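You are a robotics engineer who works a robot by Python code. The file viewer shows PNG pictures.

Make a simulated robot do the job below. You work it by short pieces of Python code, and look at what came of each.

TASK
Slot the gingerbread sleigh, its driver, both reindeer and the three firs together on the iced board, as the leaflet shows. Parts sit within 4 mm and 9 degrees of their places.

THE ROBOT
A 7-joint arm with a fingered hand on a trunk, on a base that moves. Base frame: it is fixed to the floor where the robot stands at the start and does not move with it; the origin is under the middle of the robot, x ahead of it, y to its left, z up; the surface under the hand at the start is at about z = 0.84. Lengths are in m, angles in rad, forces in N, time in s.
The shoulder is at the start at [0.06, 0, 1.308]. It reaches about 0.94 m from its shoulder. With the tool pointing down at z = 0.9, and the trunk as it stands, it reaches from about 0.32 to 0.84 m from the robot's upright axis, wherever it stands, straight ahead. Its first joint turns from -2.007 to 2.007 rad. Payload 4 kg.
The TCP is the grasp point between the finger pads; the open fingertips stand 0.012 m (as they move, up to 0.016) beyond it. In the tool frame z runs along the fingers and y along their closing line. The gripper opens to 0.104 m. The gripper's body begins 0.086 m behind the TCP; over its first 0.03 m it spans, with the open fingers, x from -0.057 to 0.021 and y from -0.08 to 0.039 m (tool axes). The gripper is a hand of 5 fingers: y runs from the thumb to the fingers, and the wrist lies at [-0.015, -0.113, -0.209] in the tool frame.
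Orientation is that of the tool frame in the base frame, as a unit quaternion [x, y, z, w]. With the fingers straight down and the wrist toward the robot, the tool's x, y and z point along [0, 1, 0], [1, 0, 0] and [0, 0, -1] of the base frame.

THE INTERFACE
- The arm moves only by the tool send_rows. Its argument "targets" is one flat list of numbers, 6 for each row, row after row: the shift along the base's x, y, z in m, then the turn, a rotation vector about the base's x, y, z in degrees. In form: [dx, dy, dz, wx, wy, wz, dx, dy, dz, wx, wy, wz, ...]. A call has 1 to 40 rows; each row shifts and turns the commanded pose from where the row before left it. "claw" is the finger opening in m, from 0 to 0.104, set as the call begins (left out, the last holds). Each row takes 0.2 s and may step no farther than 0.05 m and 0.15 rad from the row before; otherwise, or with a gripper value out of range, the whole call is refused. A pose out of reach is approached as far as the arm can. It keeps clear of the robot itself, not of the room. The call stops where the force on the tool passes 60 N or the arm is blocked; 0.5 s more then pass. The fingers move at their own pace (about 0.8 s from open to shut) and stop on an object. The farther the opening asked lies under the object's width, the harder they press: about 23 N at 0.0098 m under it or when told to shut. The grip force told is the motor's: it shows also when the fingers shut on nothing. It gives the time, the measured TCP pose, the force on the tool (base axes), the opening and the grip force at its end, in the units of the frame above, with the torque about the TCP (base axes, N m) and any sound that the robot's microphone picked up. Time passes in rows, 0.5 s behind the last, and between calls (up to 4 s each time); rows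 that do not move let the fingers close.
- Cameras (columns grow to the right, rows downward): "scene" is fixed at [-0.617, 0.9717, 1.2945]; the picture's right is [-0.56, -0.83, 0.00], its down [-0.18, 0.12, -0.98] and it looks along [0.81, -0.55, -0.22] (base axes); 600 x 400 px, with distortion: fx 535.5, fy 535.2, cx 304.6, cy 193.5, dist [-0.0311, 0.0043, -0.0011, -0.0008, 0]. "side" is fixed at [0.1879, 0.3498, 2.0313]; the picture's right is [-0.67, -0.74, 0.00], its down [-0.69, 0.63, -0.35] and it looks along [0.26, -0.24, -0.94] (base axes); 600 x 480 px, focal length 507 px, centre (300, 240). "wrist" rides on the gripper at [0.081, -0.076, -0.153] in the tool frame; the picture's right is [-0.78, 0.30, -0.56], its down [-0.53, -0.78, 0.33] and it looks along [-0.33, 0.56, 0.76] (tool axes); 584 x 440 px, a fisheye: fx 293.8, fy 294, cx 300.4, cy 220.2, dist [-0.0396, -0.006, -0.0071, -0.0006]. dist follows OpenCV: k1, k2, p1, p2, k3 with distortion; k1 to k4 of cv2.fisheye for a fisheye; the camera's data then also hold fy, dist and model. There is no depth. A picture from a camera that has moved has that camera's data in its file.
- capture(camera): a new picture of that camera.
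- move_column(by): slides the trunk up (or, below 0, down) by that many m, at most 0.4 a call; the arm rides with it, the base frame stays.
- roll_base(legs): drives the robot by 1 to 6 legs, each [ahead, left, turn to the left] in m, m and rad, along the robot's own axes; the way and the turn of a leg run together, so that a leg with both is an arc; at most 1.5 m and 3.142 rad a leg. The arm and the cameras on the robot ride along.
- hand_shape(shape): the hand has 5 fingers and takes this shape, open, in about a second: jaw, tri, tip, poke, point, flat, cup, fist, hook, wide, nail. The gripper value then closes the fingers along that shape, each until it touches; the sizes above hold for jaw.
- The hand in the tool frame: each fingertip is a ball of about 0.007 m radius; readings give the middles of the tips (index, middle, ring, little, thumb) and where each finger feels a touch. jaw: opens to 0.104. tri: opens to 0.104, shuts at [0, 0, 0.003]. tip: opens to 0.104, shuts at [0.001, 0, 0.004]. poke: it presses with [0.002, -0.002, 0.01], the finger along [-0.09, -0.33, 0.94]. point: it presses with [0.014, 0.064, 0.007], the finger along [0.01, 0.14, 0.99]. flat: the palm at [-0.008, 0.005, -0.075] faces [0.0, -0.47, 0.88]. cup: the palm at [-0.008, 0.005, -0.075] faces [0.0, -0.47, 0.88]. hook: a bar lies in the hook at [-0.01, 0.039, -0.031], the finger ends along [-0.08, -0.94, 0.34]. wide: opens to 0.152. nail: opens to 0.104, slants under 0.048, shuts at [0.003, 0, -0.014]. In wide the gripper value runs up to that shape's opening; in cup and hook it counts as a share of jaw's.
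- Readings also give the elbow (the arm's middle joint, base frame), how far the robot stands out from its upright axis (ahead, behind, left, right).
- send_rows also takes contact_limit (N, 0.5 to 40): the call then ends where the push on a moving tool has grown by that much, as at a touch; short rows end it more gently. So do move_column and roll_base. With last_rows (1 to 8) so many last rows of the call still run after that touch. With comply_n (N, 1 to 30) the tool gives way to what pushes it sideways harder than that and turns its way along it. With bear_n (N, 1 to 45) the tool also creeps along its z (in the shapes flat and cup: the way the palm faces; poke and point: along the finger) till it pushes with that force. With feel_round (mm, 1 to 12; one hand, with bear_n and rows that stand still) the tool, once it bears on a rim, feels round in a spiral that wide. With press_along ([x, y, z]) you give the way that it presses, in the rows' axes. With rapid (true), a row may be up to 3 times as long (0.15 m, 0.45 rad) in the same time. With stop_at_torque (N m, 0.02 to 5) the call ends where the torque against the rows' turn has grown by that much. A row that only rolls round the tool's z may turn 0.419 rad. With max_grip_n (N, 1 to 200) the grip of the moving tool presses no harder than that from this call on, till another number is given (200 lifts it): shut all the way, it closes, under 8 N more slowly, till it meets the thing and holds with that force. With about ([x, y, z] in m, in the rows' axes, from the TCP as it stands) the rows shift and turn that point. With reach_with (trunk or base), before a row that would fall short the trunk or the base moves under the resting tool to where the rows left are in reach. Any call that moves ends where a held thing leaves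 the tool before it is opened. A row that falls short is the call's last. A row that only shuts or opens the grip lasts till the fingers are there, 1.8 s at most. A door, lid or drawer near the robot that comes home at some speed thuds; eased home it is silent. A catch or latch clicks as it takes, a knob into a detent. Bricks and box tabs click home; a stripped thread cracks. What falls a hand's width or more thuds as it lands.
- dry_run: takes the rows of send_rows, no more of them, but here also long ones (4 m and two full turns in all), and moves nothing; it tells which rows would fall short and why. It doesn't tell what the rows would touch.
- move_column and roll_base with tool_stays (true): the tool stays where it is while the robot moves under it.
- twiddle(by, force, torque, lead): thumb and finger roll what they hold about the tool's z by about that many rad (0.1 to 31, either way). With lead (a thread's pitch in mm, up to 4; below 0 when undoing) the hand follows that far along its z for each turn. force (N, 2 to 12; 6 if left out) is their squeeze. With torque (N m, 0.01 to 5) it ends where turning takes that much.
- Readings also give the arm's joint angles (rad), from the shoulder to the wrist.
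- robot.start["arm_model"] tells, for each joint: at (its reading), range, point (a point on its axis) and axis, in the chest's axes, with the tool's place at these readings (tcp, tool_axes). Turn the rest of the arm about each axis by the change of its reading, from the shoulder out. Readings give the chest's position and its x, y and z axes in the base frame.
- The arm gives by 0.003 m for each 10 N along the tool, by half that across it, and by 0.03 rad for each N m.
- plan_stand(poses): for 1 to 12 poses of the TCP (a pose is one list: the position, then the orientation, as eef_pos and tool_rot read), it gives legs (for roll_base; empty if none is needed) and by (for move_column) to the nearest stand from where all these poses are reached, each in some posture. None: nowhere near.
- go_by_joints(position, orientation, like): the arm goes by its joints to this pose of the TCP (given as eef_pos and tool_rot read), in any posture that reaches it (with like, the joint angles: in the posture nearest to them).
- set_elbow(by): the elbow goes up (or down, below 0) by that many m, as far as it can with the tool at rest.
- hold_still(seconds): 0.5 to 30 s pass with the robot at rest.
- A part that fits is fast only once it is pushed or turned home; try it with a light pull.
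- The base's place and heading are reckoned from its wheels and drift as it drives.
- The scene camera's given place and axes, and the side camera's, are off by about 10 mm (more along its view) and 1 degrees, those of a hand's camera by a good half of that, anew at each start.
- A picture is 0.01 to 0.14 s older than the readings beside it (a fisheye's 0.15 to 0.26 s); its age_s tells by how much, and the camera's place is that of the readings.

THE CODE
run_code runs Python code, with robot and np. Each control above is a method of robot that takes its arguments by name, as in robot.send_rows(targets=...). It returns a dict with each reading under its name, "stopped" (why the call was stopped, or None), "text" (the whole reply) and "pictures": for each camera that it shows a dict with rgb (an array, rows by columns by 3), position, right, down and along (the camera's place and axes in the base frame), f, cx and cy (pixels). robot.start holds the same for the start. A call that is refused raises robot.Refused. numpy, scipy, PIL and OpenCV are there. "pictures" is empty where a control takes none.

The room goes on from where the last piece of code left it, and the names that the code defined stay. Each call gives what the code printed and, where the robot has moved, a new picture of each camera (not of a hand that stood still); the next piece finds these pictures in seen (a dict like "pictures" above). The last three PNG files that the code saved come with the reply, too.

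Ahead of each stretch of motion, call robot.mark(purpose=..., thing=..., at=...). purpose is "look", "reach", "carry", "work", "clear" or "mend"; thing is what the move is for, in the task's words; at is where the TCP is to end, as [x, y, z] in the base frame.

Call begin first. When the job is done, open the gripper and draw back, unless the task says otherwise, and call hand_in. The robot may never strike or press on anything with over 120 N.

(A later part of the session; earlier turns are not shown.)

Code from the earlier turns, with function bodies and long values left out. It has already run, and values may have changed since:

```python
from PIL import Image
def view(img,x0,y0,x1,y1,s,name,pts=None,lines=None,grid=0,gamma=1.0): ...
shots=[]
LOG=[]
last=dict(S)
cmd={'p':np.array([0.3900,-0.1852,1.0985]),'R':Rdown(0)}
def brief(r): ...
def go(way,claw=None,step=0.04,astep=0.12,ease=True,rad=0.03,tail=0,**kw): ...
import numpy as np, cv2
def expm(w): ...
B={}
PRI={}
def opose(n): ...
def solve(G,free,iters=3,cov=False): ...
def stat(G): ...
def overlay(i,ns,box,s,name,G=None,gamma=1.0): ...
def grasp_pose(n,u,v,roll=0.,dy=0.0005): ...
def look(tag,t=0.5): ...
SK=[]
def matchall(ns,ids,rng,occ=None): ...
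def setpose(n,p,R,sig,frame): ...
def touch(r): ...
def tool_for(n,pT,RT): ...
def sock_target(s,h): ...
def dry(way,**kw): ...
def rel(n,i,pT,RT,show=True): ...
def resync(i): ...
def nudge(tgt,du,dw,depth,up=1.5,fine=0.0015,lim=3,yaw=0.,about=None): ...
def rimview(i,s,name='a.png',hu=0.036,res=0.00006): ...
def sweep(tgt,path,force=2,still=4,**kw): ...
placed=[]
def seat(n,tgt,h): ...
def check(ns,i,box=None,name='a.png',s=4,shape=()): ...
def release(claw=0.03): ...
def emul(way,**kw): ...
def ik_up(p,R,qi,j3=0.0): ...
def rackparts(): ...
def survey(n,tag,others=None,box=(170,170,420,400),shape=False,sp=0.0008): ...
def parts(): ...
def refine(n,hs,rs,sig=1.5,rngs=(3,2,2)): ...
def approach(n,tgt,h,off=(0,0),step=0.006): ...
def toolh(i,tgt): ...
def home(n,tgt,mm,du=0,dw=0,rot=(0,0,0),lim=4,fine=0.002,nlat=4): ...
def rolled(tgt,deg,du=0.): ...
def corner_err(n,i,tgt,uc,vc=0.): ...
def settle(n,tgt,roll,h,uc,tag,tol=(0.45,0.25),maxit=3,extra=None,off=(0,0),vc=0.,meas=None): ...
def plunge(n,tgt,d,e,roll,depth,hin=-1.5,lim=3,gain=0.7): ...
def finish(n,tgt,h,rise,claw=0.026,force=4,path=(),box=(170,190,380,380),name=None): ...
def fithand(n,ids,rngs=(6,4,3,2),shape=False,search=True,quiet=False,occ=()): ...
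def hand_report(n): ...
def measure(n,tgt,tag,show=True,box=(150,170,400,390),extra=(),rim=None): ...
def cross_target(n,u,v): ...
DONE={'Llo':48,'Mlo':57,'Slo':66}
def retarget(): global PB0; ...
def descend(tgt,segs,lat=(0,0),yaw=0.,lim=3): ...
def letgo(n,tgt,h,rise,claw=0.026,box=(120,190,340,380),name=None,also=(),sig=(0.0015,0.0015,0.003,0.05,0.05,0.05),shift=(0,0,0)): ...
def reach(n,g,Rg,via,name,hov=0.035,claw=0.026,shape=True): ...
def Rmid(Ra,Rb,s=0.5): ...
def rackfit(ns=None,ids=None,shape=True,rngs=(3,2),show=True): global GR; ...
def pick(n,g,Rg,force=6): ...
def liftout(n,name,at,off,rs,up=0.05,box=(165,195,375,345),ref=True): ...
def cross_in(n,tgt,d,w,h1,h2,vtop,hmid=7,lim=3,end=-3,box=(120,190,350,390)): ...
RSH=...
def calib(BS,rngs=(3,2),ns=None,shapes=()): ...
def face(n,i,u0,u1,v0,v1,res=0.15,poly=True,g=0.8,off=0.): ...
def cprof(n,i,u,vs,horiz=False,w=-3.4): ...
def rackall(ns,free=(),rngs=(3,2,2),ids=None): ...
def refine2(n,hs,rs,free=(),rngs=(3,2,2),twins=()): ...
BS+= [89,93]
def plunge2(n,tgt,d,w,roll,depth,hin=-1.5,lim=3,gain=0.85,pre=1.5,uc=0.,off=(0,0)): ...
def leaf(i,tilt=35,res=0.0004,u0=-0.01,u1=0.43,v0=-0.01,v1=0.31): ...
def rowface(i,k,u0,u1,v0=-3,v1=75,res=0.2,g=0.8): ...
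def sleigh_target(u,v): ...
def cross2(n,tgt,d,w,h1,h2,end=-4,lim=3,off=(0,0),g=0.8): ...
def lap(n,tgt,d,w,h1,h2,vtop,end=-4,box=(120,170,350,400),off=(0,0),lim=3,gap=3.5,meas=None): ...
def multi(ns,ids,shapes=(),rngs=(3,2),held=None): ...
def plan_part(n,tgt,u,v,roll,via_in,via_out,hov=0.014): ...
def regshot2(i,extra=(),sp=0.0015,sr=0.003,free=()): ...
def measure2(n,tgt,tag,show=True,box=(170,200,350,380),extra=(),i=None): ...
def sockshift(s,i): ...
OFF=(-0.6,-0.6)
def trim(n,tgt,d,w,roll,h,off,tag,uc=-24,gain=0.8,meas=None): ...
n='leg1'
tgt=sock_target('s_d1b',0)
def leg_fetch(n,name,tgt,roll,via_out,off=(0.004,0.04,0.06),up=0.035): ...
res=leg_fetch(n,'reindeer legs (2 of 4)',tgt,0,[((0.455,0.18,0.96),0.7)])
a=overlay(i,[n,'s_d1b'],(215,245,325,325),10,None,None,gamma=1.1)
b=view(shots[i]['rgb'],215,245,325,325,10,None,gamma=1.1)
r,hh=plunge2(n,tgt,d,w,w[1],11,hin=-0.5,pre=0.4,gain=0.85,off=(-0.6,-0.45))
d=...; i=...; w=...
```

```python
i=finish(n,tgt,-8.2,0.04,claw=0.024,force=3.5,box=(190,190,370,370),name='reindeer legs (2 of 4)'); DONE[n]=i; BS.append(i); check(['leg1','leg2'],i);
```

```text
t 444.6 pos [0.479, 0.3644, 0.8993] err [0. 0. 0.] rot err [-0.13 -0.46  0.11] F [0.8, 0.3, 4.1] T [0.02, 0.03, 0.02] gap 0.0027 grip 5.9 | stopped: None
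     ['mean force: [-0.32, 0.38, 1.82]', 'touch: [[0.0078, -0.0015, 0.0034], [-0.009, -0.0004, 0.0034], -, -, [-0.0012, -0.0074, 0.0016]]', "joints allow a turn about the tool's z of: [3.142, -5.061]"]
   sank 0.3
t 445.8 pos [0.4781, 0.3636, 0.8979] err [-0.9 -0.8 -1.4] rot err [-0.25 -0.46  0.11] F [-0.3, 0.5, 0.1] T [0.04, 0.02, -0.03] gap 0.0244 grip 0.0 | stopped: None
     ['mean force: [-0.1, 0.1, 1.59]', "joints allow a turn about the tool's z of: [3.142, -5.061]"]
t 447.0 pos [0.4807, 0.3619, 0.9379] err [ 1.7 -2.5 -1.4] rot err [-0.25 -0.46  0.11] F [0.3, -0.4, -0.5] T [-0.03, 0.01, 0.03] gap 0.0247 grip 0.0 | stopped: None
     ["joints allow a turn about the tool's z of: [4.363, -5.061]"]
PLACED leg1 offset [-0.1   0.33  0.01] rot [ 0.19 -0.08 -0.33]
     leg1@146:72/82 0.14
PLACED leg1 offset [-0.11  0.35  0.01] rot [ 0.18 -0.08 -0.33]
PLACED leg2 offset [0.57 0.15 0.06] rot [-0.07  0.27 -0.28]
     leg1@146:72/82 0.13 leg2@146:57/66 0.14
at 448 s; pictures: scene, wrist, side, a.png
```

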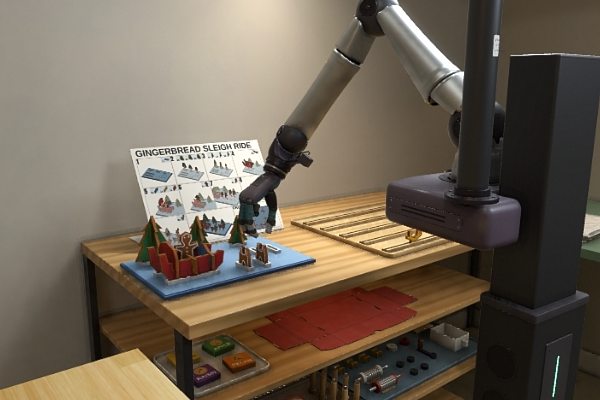

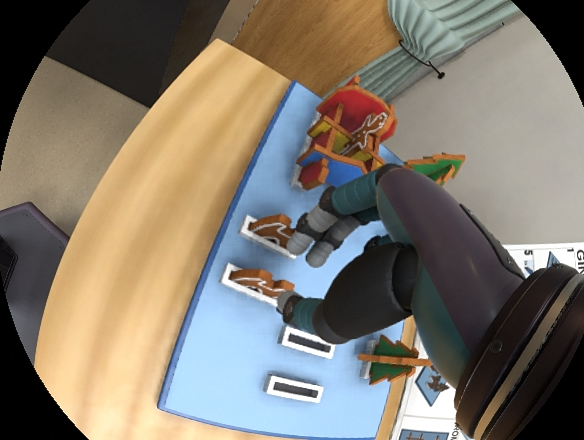

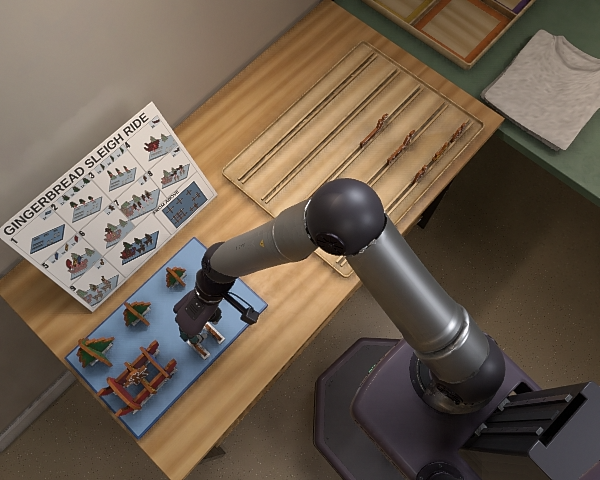

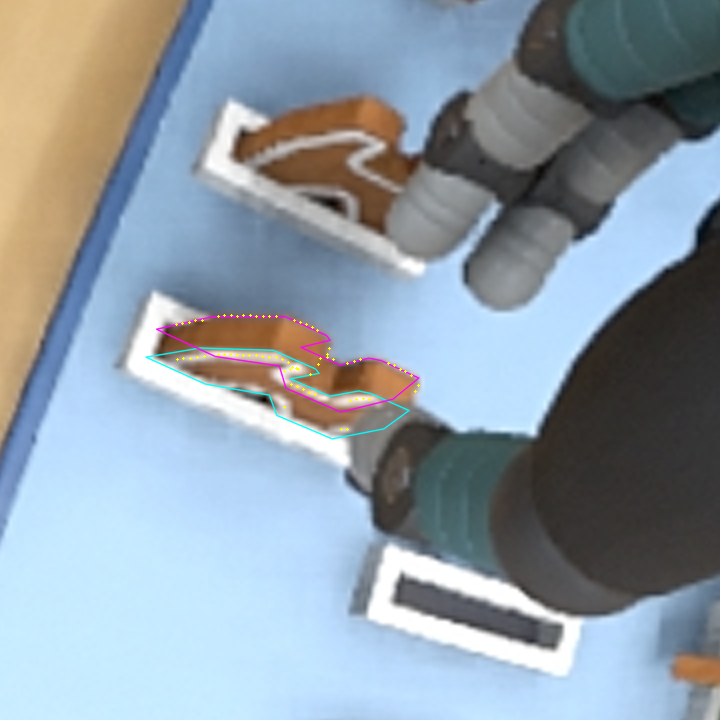

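```python
n='leg3'; tgt=sock_target('s_d2a',0)
g,Rg,via,a,A,ok=plan_part(n,tgt,0,41,0,[((0.478,0.30,0.952),0.06),((0.455,-0.05,0.965),0.8)],[((0.50,0.08,0.975),0.65)])
if ok: i=reach(n,g,Rg,via,'reindeer legs (3 of 4)',shape=False); print(i)
```

```text
emul end [ 1.07  1.01  0.05  1.56 -2.   -0.6   1.01] lo [-0.2  0.6  0.   1.6 -2.4 -0.7  0.8] hi [ 1.1  1.   0.4  2.1 -1.8 -0.3  1.3]
dry: every row is in reach
emul end [-0.03  1.07  0.32  1.45 -2.51 -0.67  1.16] lo [-0.2  0.6  0.   1.5 -2.5 -0.8  0.8] hi [ 1.1  1.1  0.4  2.1 -1.8 -0.3  1.3]
dry: every row is in reach
emul end [ 1.07  1.01  0.05  1.56 -2.   -0.6   1.01] lo [-0.2  0.6  0.   1.6 -2.4 -0.7  0.8] hi [ 1.1  1.   0.4  2.1 -1.8 -0.3  1.3]
dry: every row is in reach
t 452.8 pos [0.4411, -0.294, 0.9261] err [-0.1  2.9  0.3] rot err [ 0.02 -0.32 -0.13] F [-0.4, -0.4, -0.2] T [-0.01, 0.01, -0.02] gap 0.0262 grip 0.0 | stopped: None
     ["joints allow a turn about the tool's z of: [0.349, -5.061]"]
[1.094, 0.922, 0.093, 1.614, -2.066, -0.59, 1.082]
bodyA@147:122/126 0.11 bodyB@147:58/65 0.18 leg3@147:87/100 0.18 leg4@147:56/101 0.20 ant1@147:116/165 0.17 ant2@147:9/70 0.44 [-0.5 -0.6  0.   0.1 -0.2 -1.4]
leg3 [ 0.4404 -0.297   0.8458] [-0.45  0.08  0.07]
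[[-0.0, 16.0], [9.1, -0.0], [23.9, -0.0], [21.5, 29.0], [14.8, 50.5], [6.0, 50.8], [4.3, 49.0], [4.5, 36.3]]
147
at 453 s; pictures: scene, wrist, side, a.png
```

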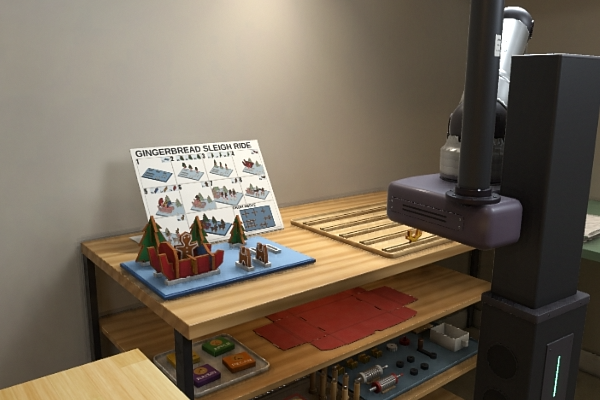

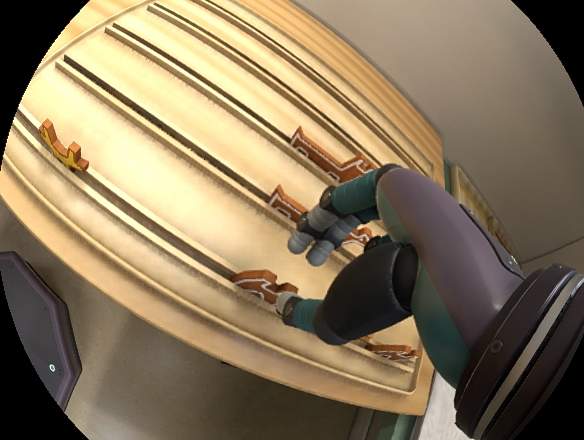

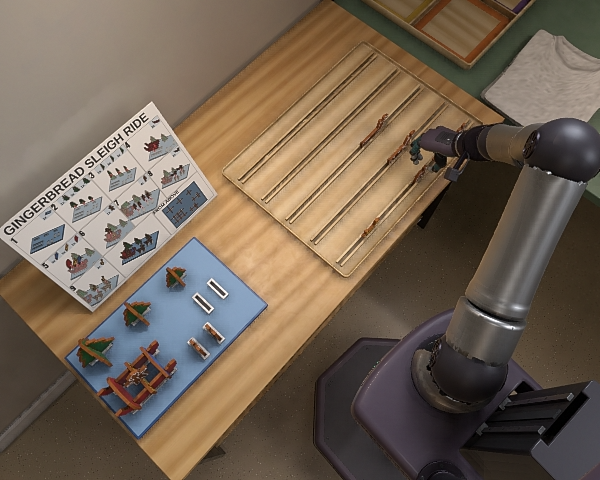

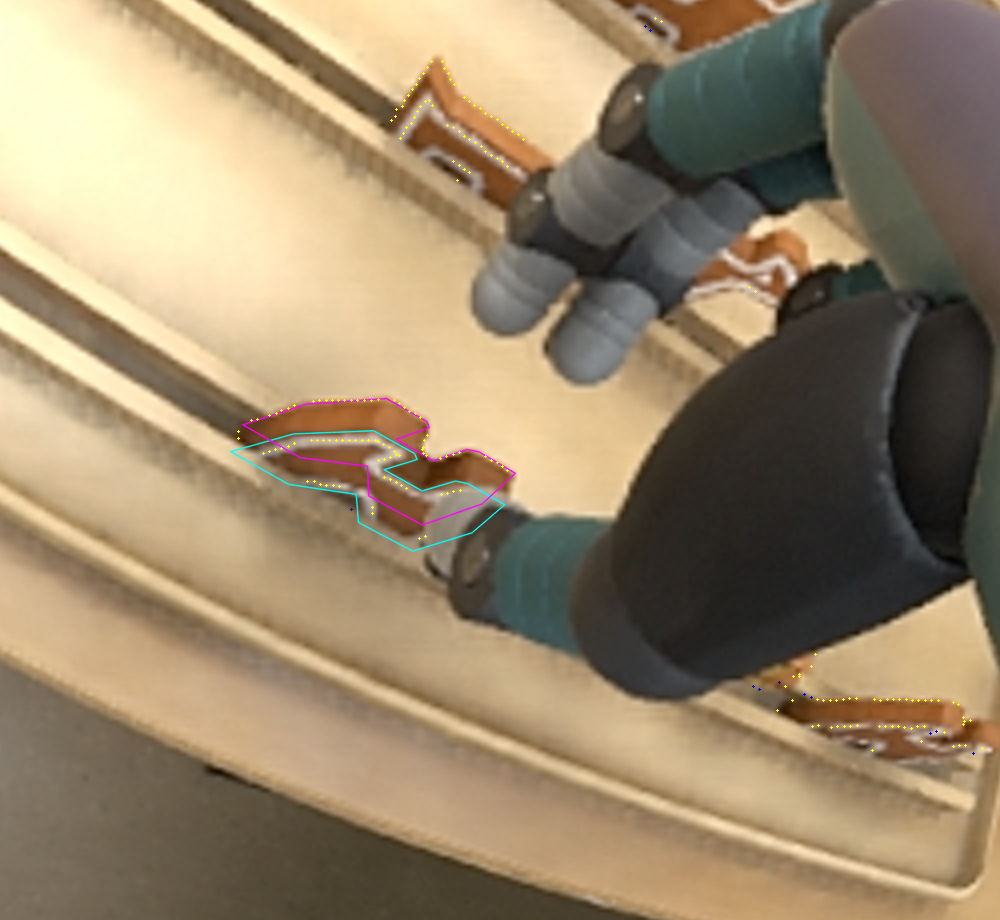

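```python
RSH.append(147)
cmd['p']=cmd['p']-0.35*np.array([-0.0001,0.0029,0.0003])+[0.0007,0,0]
res=leg_fetch(n,'reindeer legs (3 of 4)',tgt,0,[((0.505,0.08,0.97),0.7)],off=(0.006,0.04,0.07),up=0.04)
if res: i,d,w=res
```

```text
t 454.6 pos [0.4409, -0.2951, 0.889] err [-0.3  1.9 -1.8] rot err [ 0.02 -0.32 -0.05] F [0.2, 0.1, 1.0] T [0.01, -0.01, 0.0] gap 0.0262 grip 0.0 | stopped: None
     ["joints allow a turn about the tool's z of: [0.349, -5.061]"]
t 456.3 pos [0.4422, -0.2945, 0.8884] err [ 1.   2.5 -2.4] rot err [ 0.02 -0.32 -0.05] F [0.7, 0.6, 2.7] T [0.0, 0.01, -0.01] gap 0.0008 grip 5.5 | stopped: None
     ['mean force: [0.1, -0.06, 0.58]', 'touch: [[0.009, 0.0027, 0.0048], [-0.0091, 0.0032, 0.0054], -, -, [-0.0003, -0.0045, 0.006]]', "joints allow a turn about the tool's z of: [0.349, -5.061]"]
leg3 in tool [-1.7 -0.1 43.4] turned [0. 0. 0.] pinch at [-1.7 -0.8 39.4]
148 ['touch: [[0.0079, 0.001, 0.0041], [-0.0077, 0.0009, 0.0033], -, -, [0.0008, -0.0053, 0.005]]']
t 458.5 pos [0.449, -0.2554, 0.9606] err [ 2.8 -0.   1.3] rot err [ 0.09  0.36 -0.08] F [0.3, 0.3, 0.6] T [0.0, 0.02, 0.02] gap 0.0001 grip 5.9 | stopped: None
     ['touch: [[0.0082, 0.0001, 0.0049], [-0.0078, -0.0012, 0.004], -, -, [-0.0021, -0.0063, 0.0025]]', "joints allow a turn about the tool's z of: [0.349, -5.061]"]
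leg3 in tool [-5.   0.7 43.4] turned [ 8.2 -6.4 -3.3] pinch at [-0.7  4.  39.5]
    leg3@149:65/116 0.14
['touch: [[0.0081, -0.0002, 0.0036], [-0.0086, -0.0004, 0.0037], -, -, [-0.002, -0.0056, 0.0036]]']
emul end [-0.15  1.03  0.25  1.36 -2.71 -0.81  1.43] lo [-0.2  0.7  0.1  1.4 -2.7 -0.9  1.1] hi [ 1.   1.   0.2  1.9 -2.1 -0.6  1.4]
dry: every row is in reach
t 463.9 pos [0.5507, 0.3372, 0.9186] err [ 0.8 -1.   0.7] rot err [-0.26 -0.21 -0.14] F [0.0, 0.4, -0.7] T [-0.01, 0.04, 0.02] gap 0.0001 grip 4.3 | stopped: None
     ['touch: [[0.0092, 0.0013, 0.0047], [-0.0068, -0.0006, 0.0047], -, -, [0.0, -0.0058, 0.0029]]', "joints allow a turn about the tool's z of: [1.745, -4.712]"]
[-0.283, 1.019, 0.047, 1.363, -2.491, -0.852, 1.304]
leg3 in tool [-3.7  2.9 43.8] turned [11.5 -4.5 -7.1] pinch at [-0.6  4.  39.9]
    leg3@150:62/114 0.13
    board fit 1761 0.23 bloom 0.42 [ 1.1 -0.  -0.4  0.4  1.8  0.6] tool [-1.66  2.24 56.07]
REL leg3 offset u,w,v mm [-1.4  -0.8  12.15] rot deg [ 2.9  -0.22 -4.04]
at 464 s; pictures: scene, wrist, side, a.png
```

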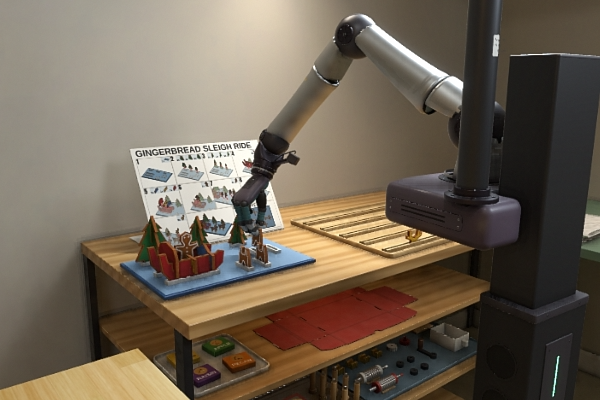

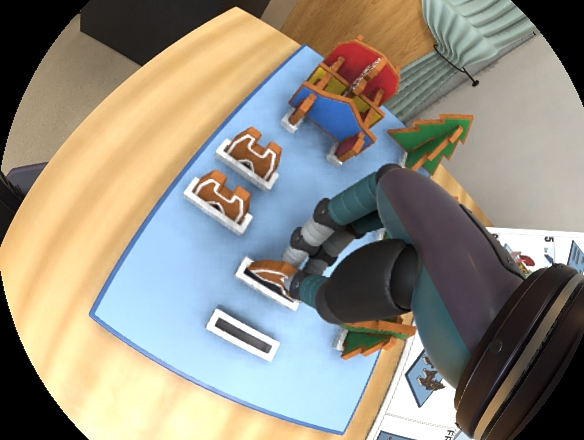

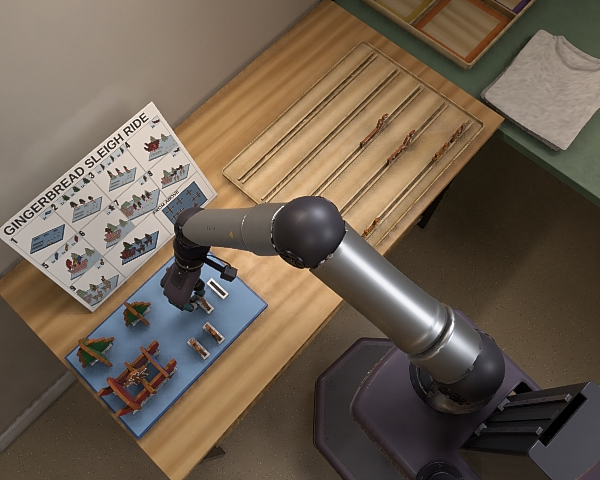

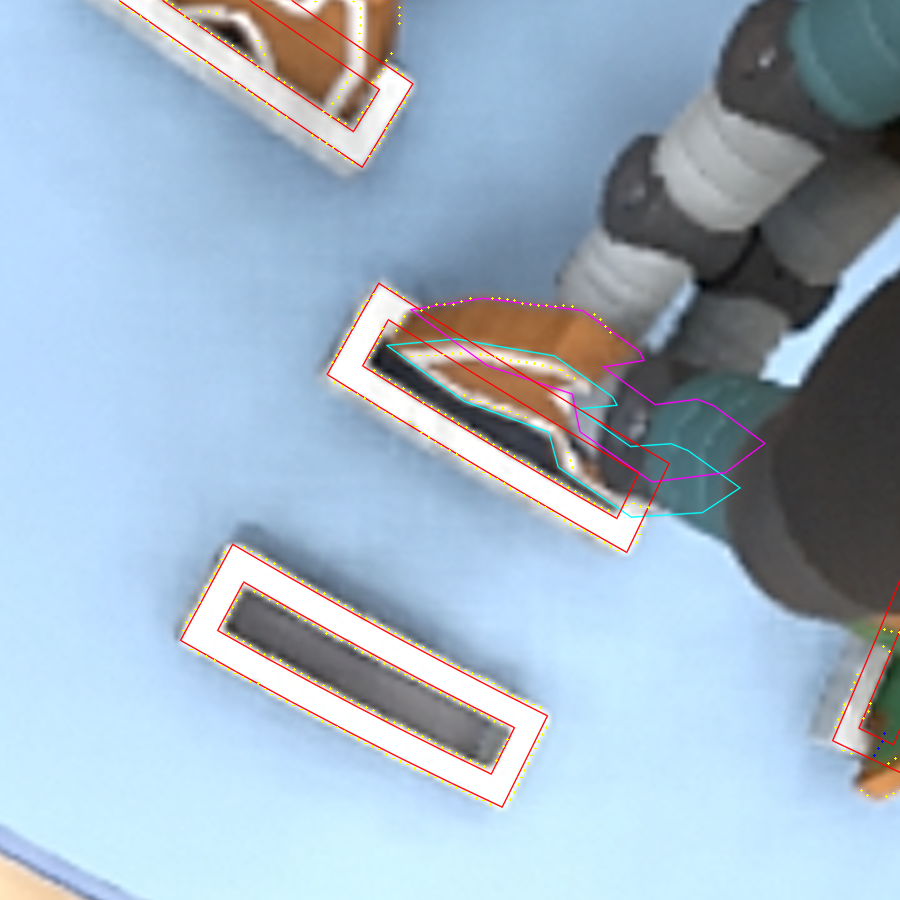

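```python
i,d,w,e=settle(n,tgt,-2.0,6.0,-14,n+'_near',maxit=1,off=OFF,meas=measure2)
a=overlay(i,[n,'s_d2a'],(215,245,325,325),9,None,None,gamma=1.1); b=view(shots[i]['rgb'],215,245,325,325,9,None,gamma=1.1); Image.fromarray(np.vstack([a,b])).save('b.png'); print(touch(last))
```

```text
t 465.8 pos [0.5489, 0.3399, 0.9127] err [-0.8  1.6  0.5] rot err [ 0.13 -0.19 -0.08] F [-0.7, 0.2, 0.0] T [0.02, 0.01, 0.0] gap 0.0001 grip 4.5 | stopped: None
     ['touch: [[0.0087, 0.001, 0.0052], [-0.007, -0.0006, 0.005], -, -, [0.0012, -0.0065, 0.0032]]', "joints allow a turn about the tool's z of: [4.189, -4.712]"]
leg3 in tool [-3.4  3.5 42.7] turned [14.1 -4.4 -9.2] pinch at [-0.5  5.  38.7]
    leg3@151:50/112 0.18
    board fit 1811 0.23 bloom 0.38 [ 0.9 -0.5  0.  -0.5  3.3  1.3] tool [-3.3   5.04 50.  ]
REL leg3 offset u,w,v mm [-1.71  0.53  7.31] rot deg [ 2.58 -2.01 -2.16]
   corner [-1.11  1.67  6.83]
['touch: [[0.0096, 0.0015, 0.005], [-0.0068, -0.0014, 0.0049], -, -, [-0.0002, -0.0062, 0.0044]]']
at 466 s; pictures: scene, wrist, side, b.png
```

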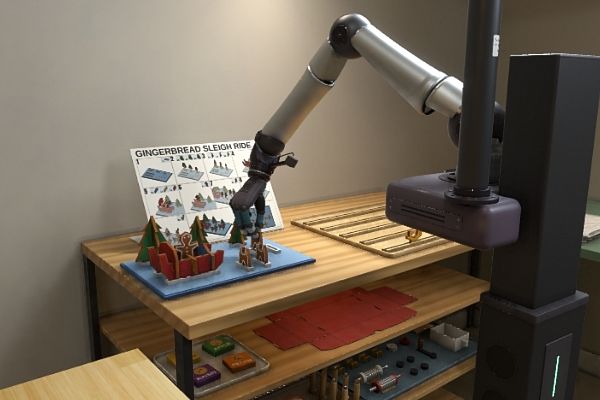

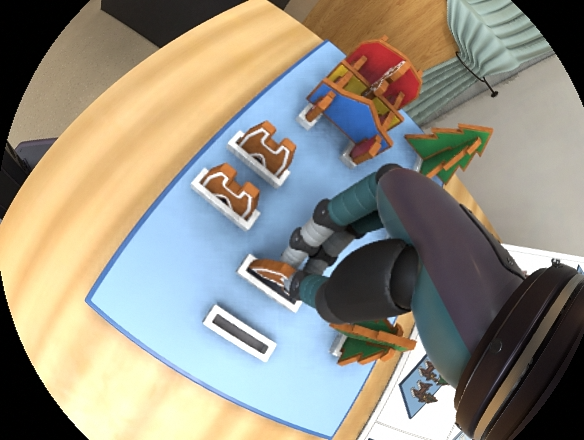

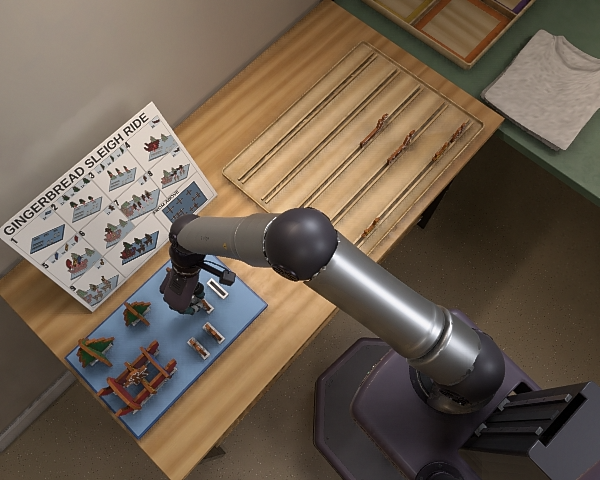

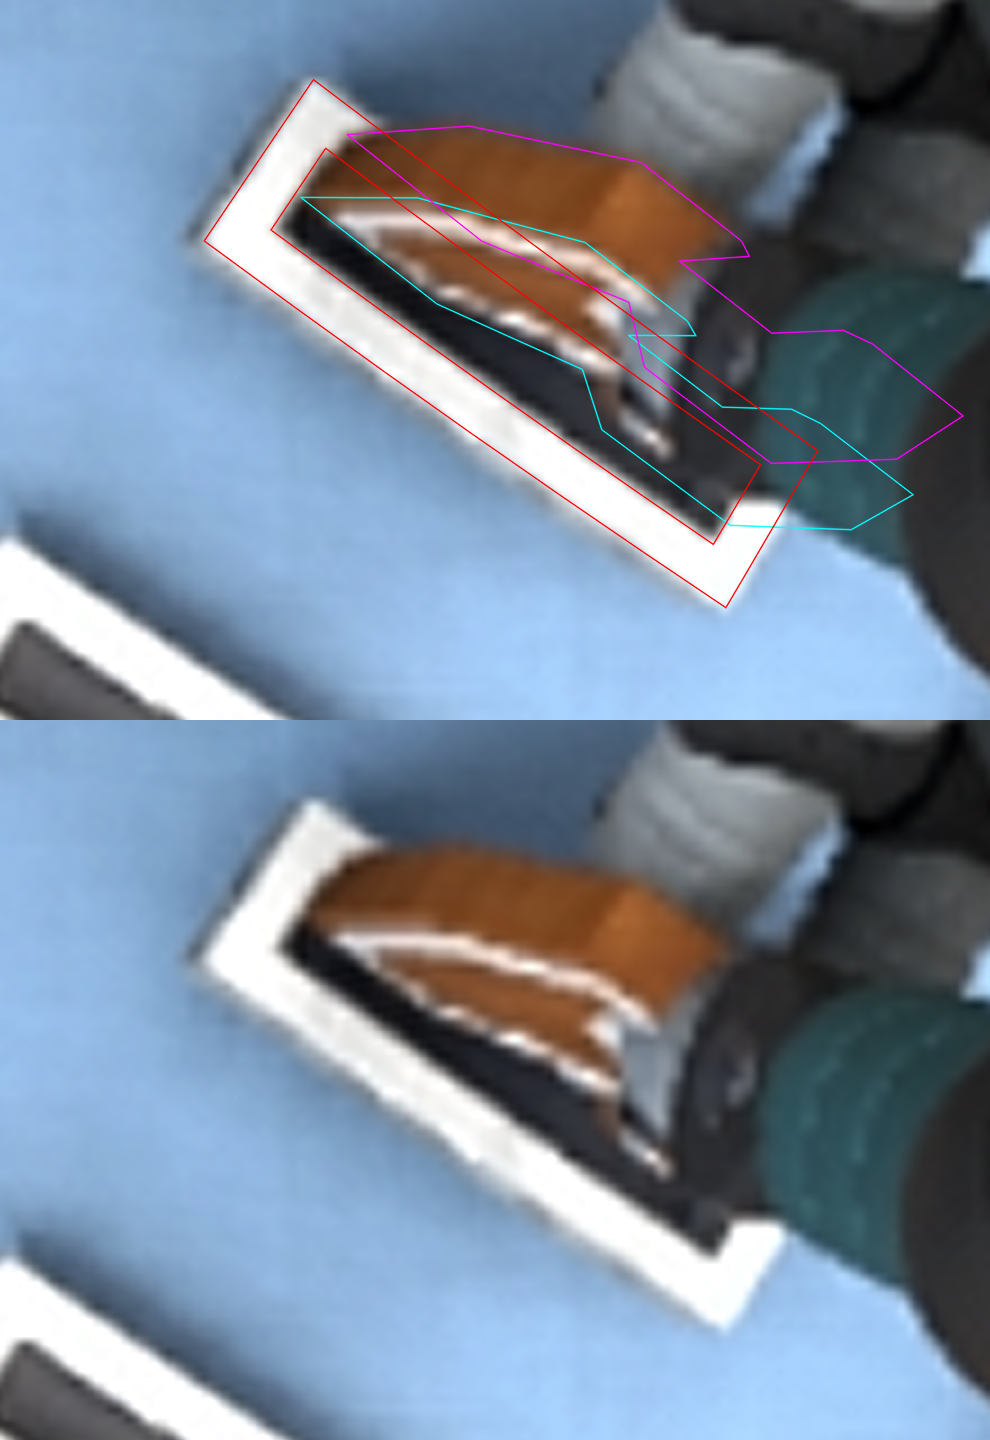

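```python
s=open('vis.py').read(); old="if graz>0.15 and col in"; assert old in s
s=s.replace(old,"if graz>(0.05 if col=='brown' else 0.15) and col in"); open('vis.py','w').write(s); exec(s)
def touchgroup(n,k=2,sig=0.6):
    T=[[t for t in L['touch'][:2]] for L in LOG[-k:] if 'touch' in L]; P_=[np.mean([t[j] for t in T if t[j] is not None and not isinstance(t[j],str)],0) for j in range(2) if any(t[j] is not None and not isinstance(t[j],str) for t in T)]
    P_=np.array(P_)
    def res():
        p,R=opose(n); return (((P_-p)@R)[:,1]*1000-(B['T'][0]/2-0.3))/sig
    return dict(res=res,deps=['po:'+n],robust=False)
print(LOG[-1]['touch'])
def fithand2(n,i,occ=()):
    best=None; p,R=opose(n); sig=PRI['po:'+n][1]; c=np.array([0,-0.003,0.004]); tg=touchgroup(n)
    for w_ in([0,0,0],[0,0,4],[0,0,-4],[3,0,0],[-3,0,0],[0,3,0],[0,-3,0],[3,0,4],[-3,0,-4],[-3,0,4]):
        Q=R@expm(np.radians(w_))@R.T; setpose(n,c+Q@(p-c),Q@R,sig,'tool')
        for rng in(4,3,2,2): G=matchall([n],[i],rng,occ=[n]+list(occ)); solve(G+[tg],['po:'+n],3)
        sc=sum((np.abs(q['res']()*q['sig'])<0.4).sum() for q in G)
        if best is None or sc>best[0]: best=(sc,opose(n))
    setpose(n,*best[1],sig,'tool'); G=matchall([n],[i],2,occ=[n]+list(occ)); s_=solve(G+[tg],['po:'+n],3,cov=True); hand_report(n); print('   ',stat(G),best[0],'touch',tg['res']().round(1),(s_['po:'+n]*[1e3,1e3,1e3,57,57,57]).round(2)); return G
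G=fithand2(n,151); d,w=rel(n,151,*tgt); print(corner_err(n,151,tgt,-16),corner_err(n,151,tgt,16))
overlay(151,[n,'s_d2a'],(225,245,325,325),11,'b.png',G,gamma=1.1);
```

```text
[[0.0096, 0.0015, 0.005], [-0.0068, -0.0014, 0.0049], None, None, [-0.0002, -0.0062, 0.0044]]
leg3 in tool [-4.   5.  45.1] turned [13.9 -4.  -7.6] pinch at [-1.   3.9 41.4]
    leg3@151:49/107 0.18 44 touch [1.9 1.5] [0.29 0.31 0.83 0.35 0.64 0.71]
REL leg3 offset u,w,v mm [-1.36  1.59  4.67] rot deg [ 2.33 -1.41 -0.6 ]
[-1.34956053  1.76826672  4.28345505] [-1.36098077  1.41689808  5.0627529 ]
at 466 s; pictures: b.png
```

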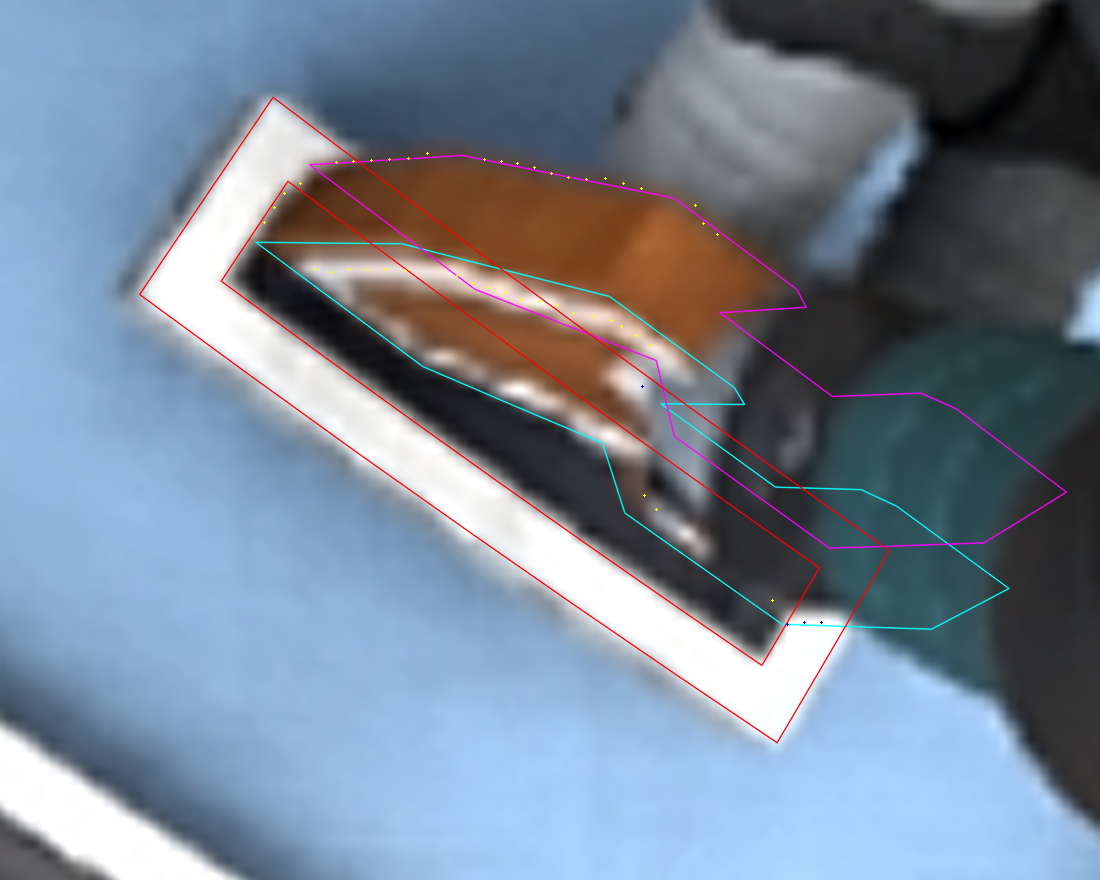

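```python
d=np.array([-1.5,1.2,6.0]); w=np.array([2.4,-1.7,0.0])
r,hh=plunge2(n,tgt,d,w,-1.7,11,hin=-0.5,pre=0.8,gain=0.9,off=(-0.6,-0.3))
if hh>-5:
    i=look(n+'_in'); regshot2(i,placed); G=fithand2(n,i); resync(i); d,w=rel(n,i,*tgt); rimview(i,'s_d2a',name='a.png'); overlay(i,[n,'s_d2a'],(225,245,325,325),11,'b.png',G,gamma=1.1)
```

```text
t 468.3 pos [0.5508, 0.3389, 0.9084] err [0. 0. 0.] rot err [ 0.19 -2.02 -0.07] F [0.8, 0.0, 1.8] T [-0.02, 0.03, 0.06] gap 0.0001 grip 6.3 | stopped: stopped in row 8: the force on the tool changed by as much as was asked; the commanded pose now lies on the row's line, as far along as the tool got
     ['touch: [[0.0075, 0.0006, 0.0053], [-0.0095, -0.0006, 0.0051], -, -, [-0.0014, -0.0065, 0.0054]]', "joints allow a turn about the tool's z of: [4.189, -4.712]", "stopped in row 8: the force on the tool changed by as much as was asked; the commanded pose now lies on the row's line, as far along as the tool got"]
   now at about h 1.7
leg3 in tool [-4.8  7.4 45.9] turned [17.  -2.1 -7.4] pinch at [-3.1  3.8 42.6]
    leg3@152:45/108 0.18 40 touch [1.2 2.1] [0.49 0.42 0.91 0.44 0.85 0.81]
REL leg3 offset u,w,v mm [ 0.29  2.53 -0.49] rot deg [ 5.3   0.7  -0.69]
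at 469 s; pictures: scene, wrist, side, a.png, b.png
```

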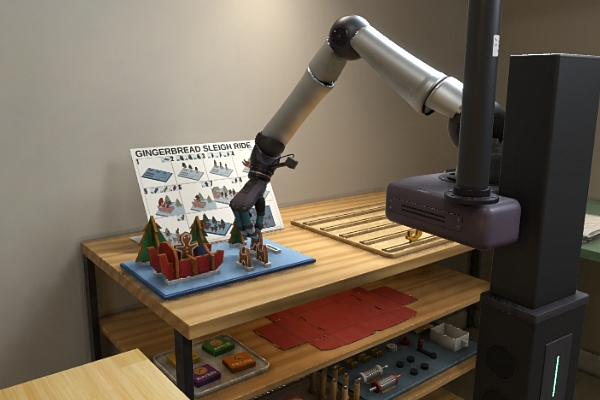

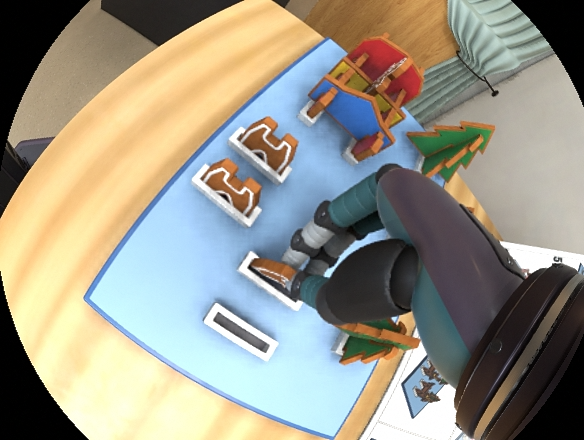

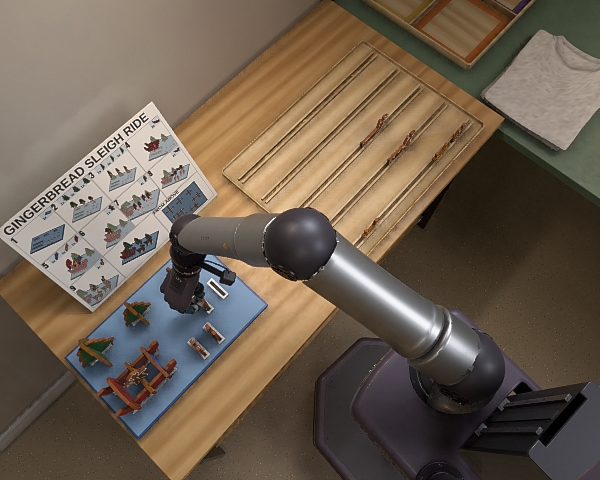

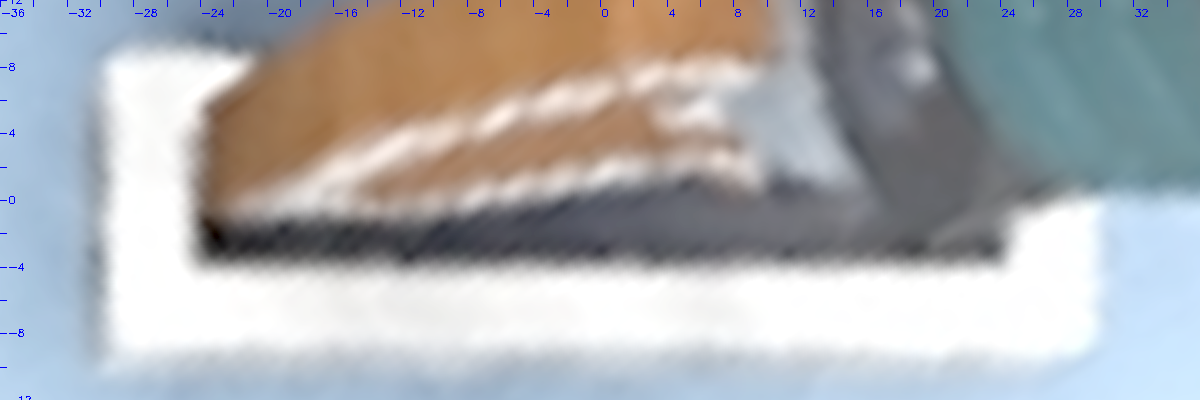

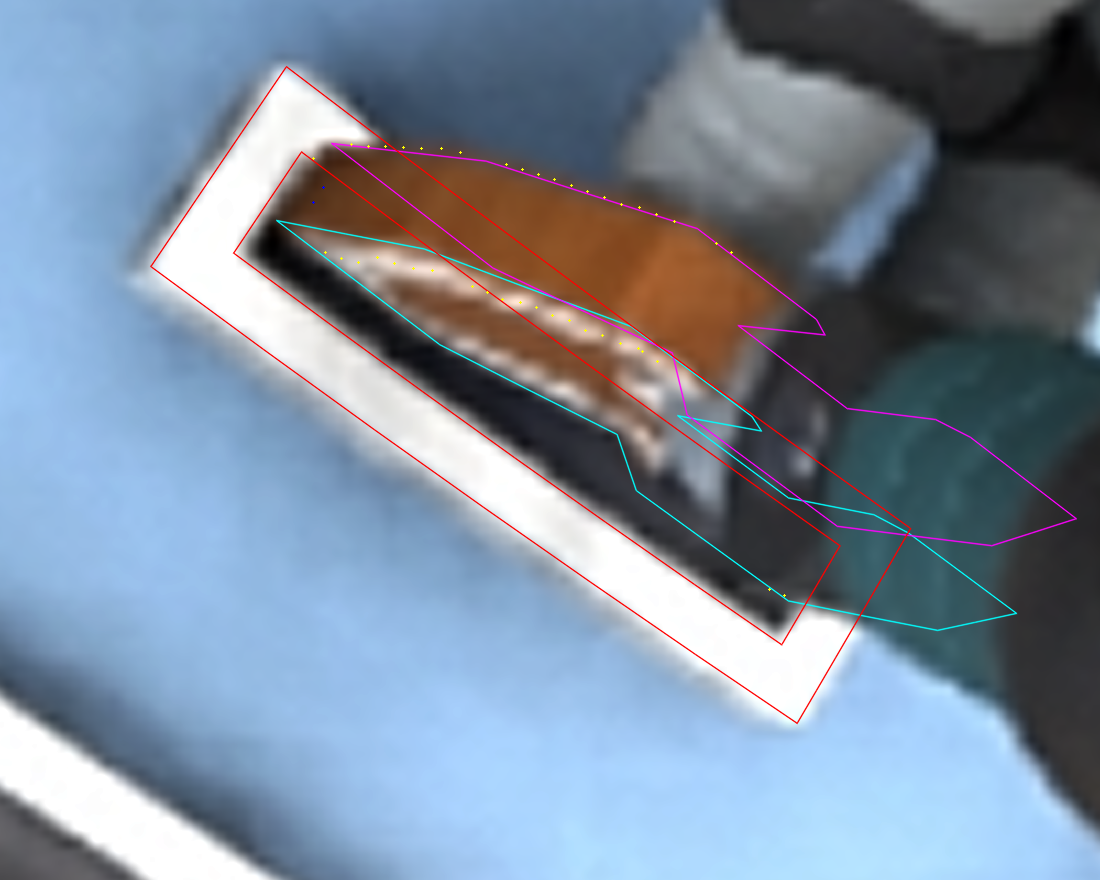

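```python
z0=last['eef_pos'][2]
r=sweep(tgt,[(0,-1.5,-2.3,2),(0,-2.8,0,6)],force=1.2,still=2); print('sank',1000*(z0-r['eef_pos'][2]))
i=look(n+'_in'); regshot2(i,placed); G=fithand2(n,i,occ=SK); resync(i); d,w=rel(n,i,*tgt); rimview(i,'s_d2a',name='a.png'); overlay(i,[n,'s_d2a'],(225,245,325,325),11,'b.png',G,gamma=1.1);
```

```text
t 470.9 pos [0.5502, 0.334, 0.9084] err [0. 0. 0.] rot err [-0.03 -0.08  0.25] F [0.8, 0.2, 1.6] T [0.04, -0.01, -0.06] gap 0.0001 grip 4.2 | stopped: None
     ['mean force: [0.56, -0.34, 1.17]', 'touch: [[0.008, 0.0008, 0.005], [-0.0077, -0.0004, 0.0071], -, -, [-0.0015, -0.0065, 0.0043]]', "joints allow a turn about the tool's z of: [4.189, -4.712]"]
sank 0.19999999999997797
leg3 in tool [-5.2 10.8 45.5] turned [21.1 -3.  -6.6] pinch at [-2.5  3.6 43.1]
    leg3@153:43/61 0.12 36 touch [1.2 0.5] [0.86 0.35 0.92 0.34 1.08 1.07]
REL leg3 offset u,w,v mm [-0.33  1.27 -0.97] rot deg [ 9.44  0.02 -1.86]
at 471 s; pictures: scene, wrist, side, a.png, b.png
```

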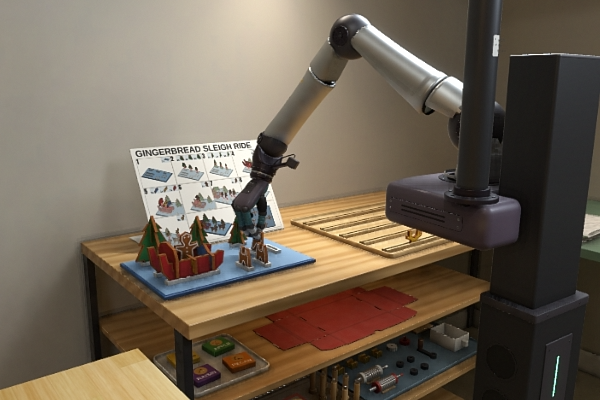

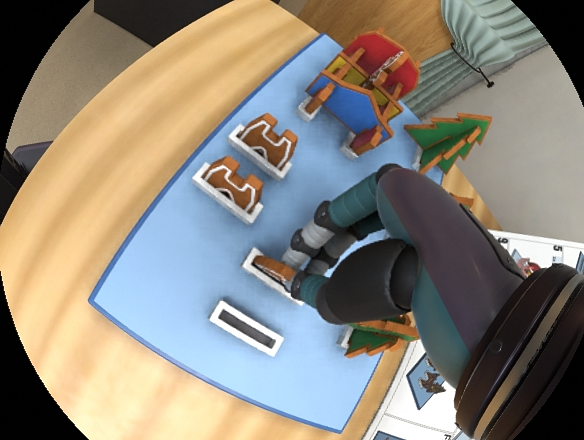

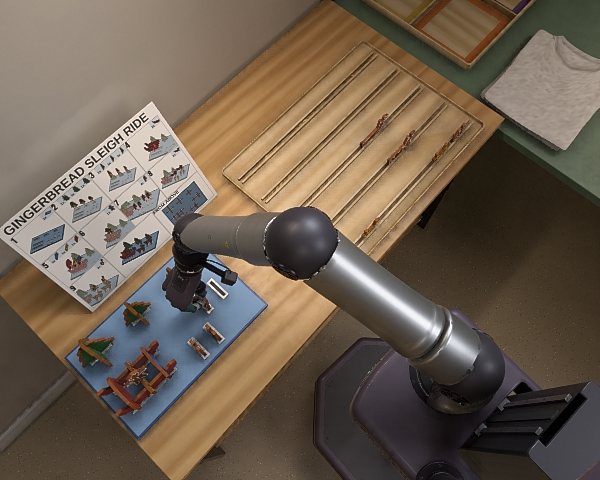

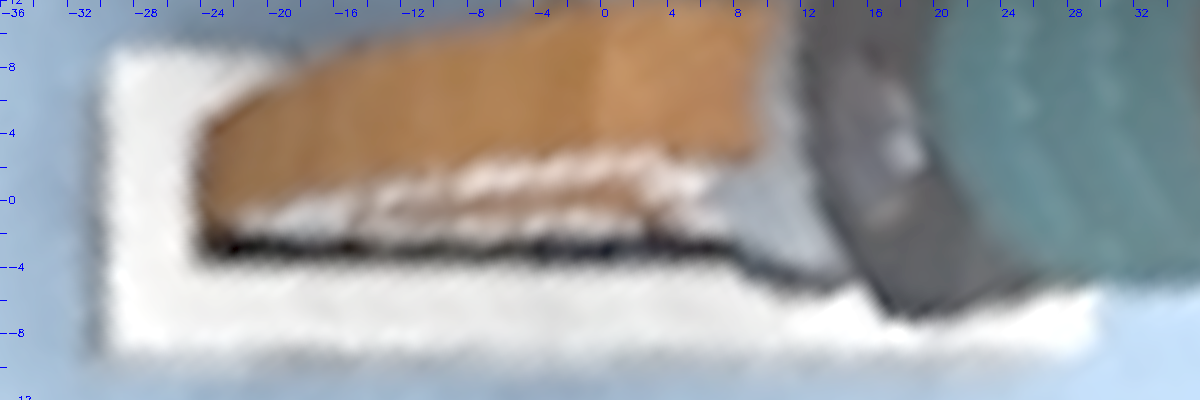

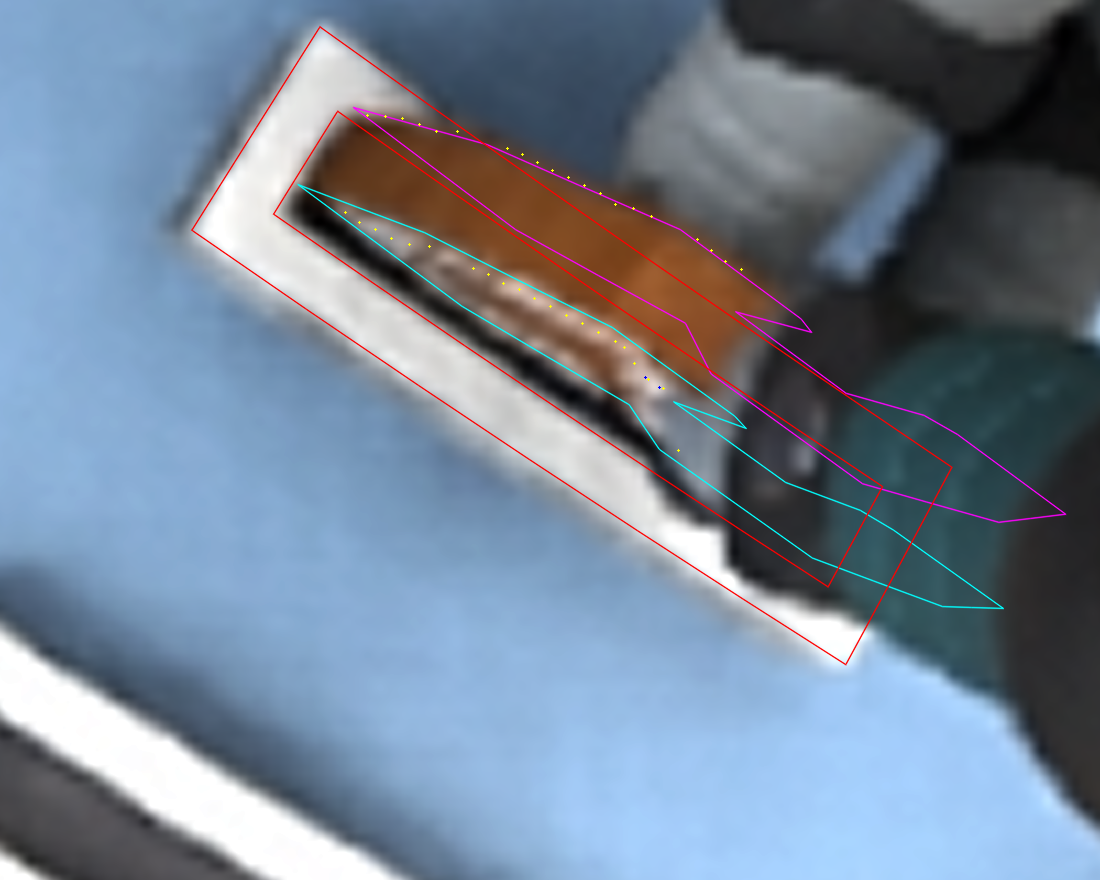

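```python
z0=last['eef_pos'][2]
r=nudge(tgt,0,-1.3,4.0,up=1.2,fine=0.0013,lim=2.5,yaw=1.3,about=tgt[0]); print('sank',1000*(z0-r['eef_pos'][2]))
i=look(n+'_in'); regshot2(i,placed); G=fithand2(n,i,occ=SK); resync(i); d,w=rel(n,i,*tgt); rimview(i,'s_d2a',name='a.png'); overlay(i,[n,'s_d2a'],(225,245,325,325),11,'b.png',G,gamma=1.1); brief(last)
```

```text
t 473.2 pos [0.5506, 0.3345, 0.9088] err [0. 0. 0.] rot err [-0.03 -0.2  -0.39] F [-0.1, 0.3, -0.3] T [0.01, -0.04, -0.06] gap 0.0001 grip 5.5 | stopped: stopped in row 6: the force on the tool changed by as much as was asked; the commanded pose now lies on the row's line, as far along as the tool got
     ['touch: [[0.0075, 0.0002, 0.0047], [-0.0067, 0.0, 0.0094], -, -, [-0.0016, -0.0071, 0.0048]]', "joints allow a turn about the tool's z of: [4.189, -4.712]", "stopped in row 6: the force on the tool changed by as much as was asked; the commanded pose now lies on the row's line, as far along as the tool got"]
sank -0.500000000000056
leg3 in tool [-4.3 11.4 45.5] turned [22.4 -4.2 -3.2] pinch at [-1.1  4.2 43.2]
    leg3@154:39/60 0.22 31 touch [2.  0.3] [1.16 0.61 0.97 0.51 1.38 1.39]
REL leg3 offset u,w,v mm [-1.27  0.93 -0.84] rot deg [10.76 -0.52  2.6 ]
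t 473.7 pos [0.5506, 0.3345, 0.9089] err [0.5 2.6 0.2] rot err [ 0.03 -0.3  -0.1 ] F [0.9, -0.8, 0.0] T [0.05, -0.01, -0.01] gap 0.0001 grip 5.9 | stopped: None
     ['mean force: [-0.24, 0.69, -0.35]', 'touch: [[0.0084, 0.0, 0.0047], [-0.0058, 0.0003, 0.0084], -, -, [-0.0029, -0.0068, 0.0053]]']
at 474 s; pictures: scene, wrist, side, a.png, b.png
```

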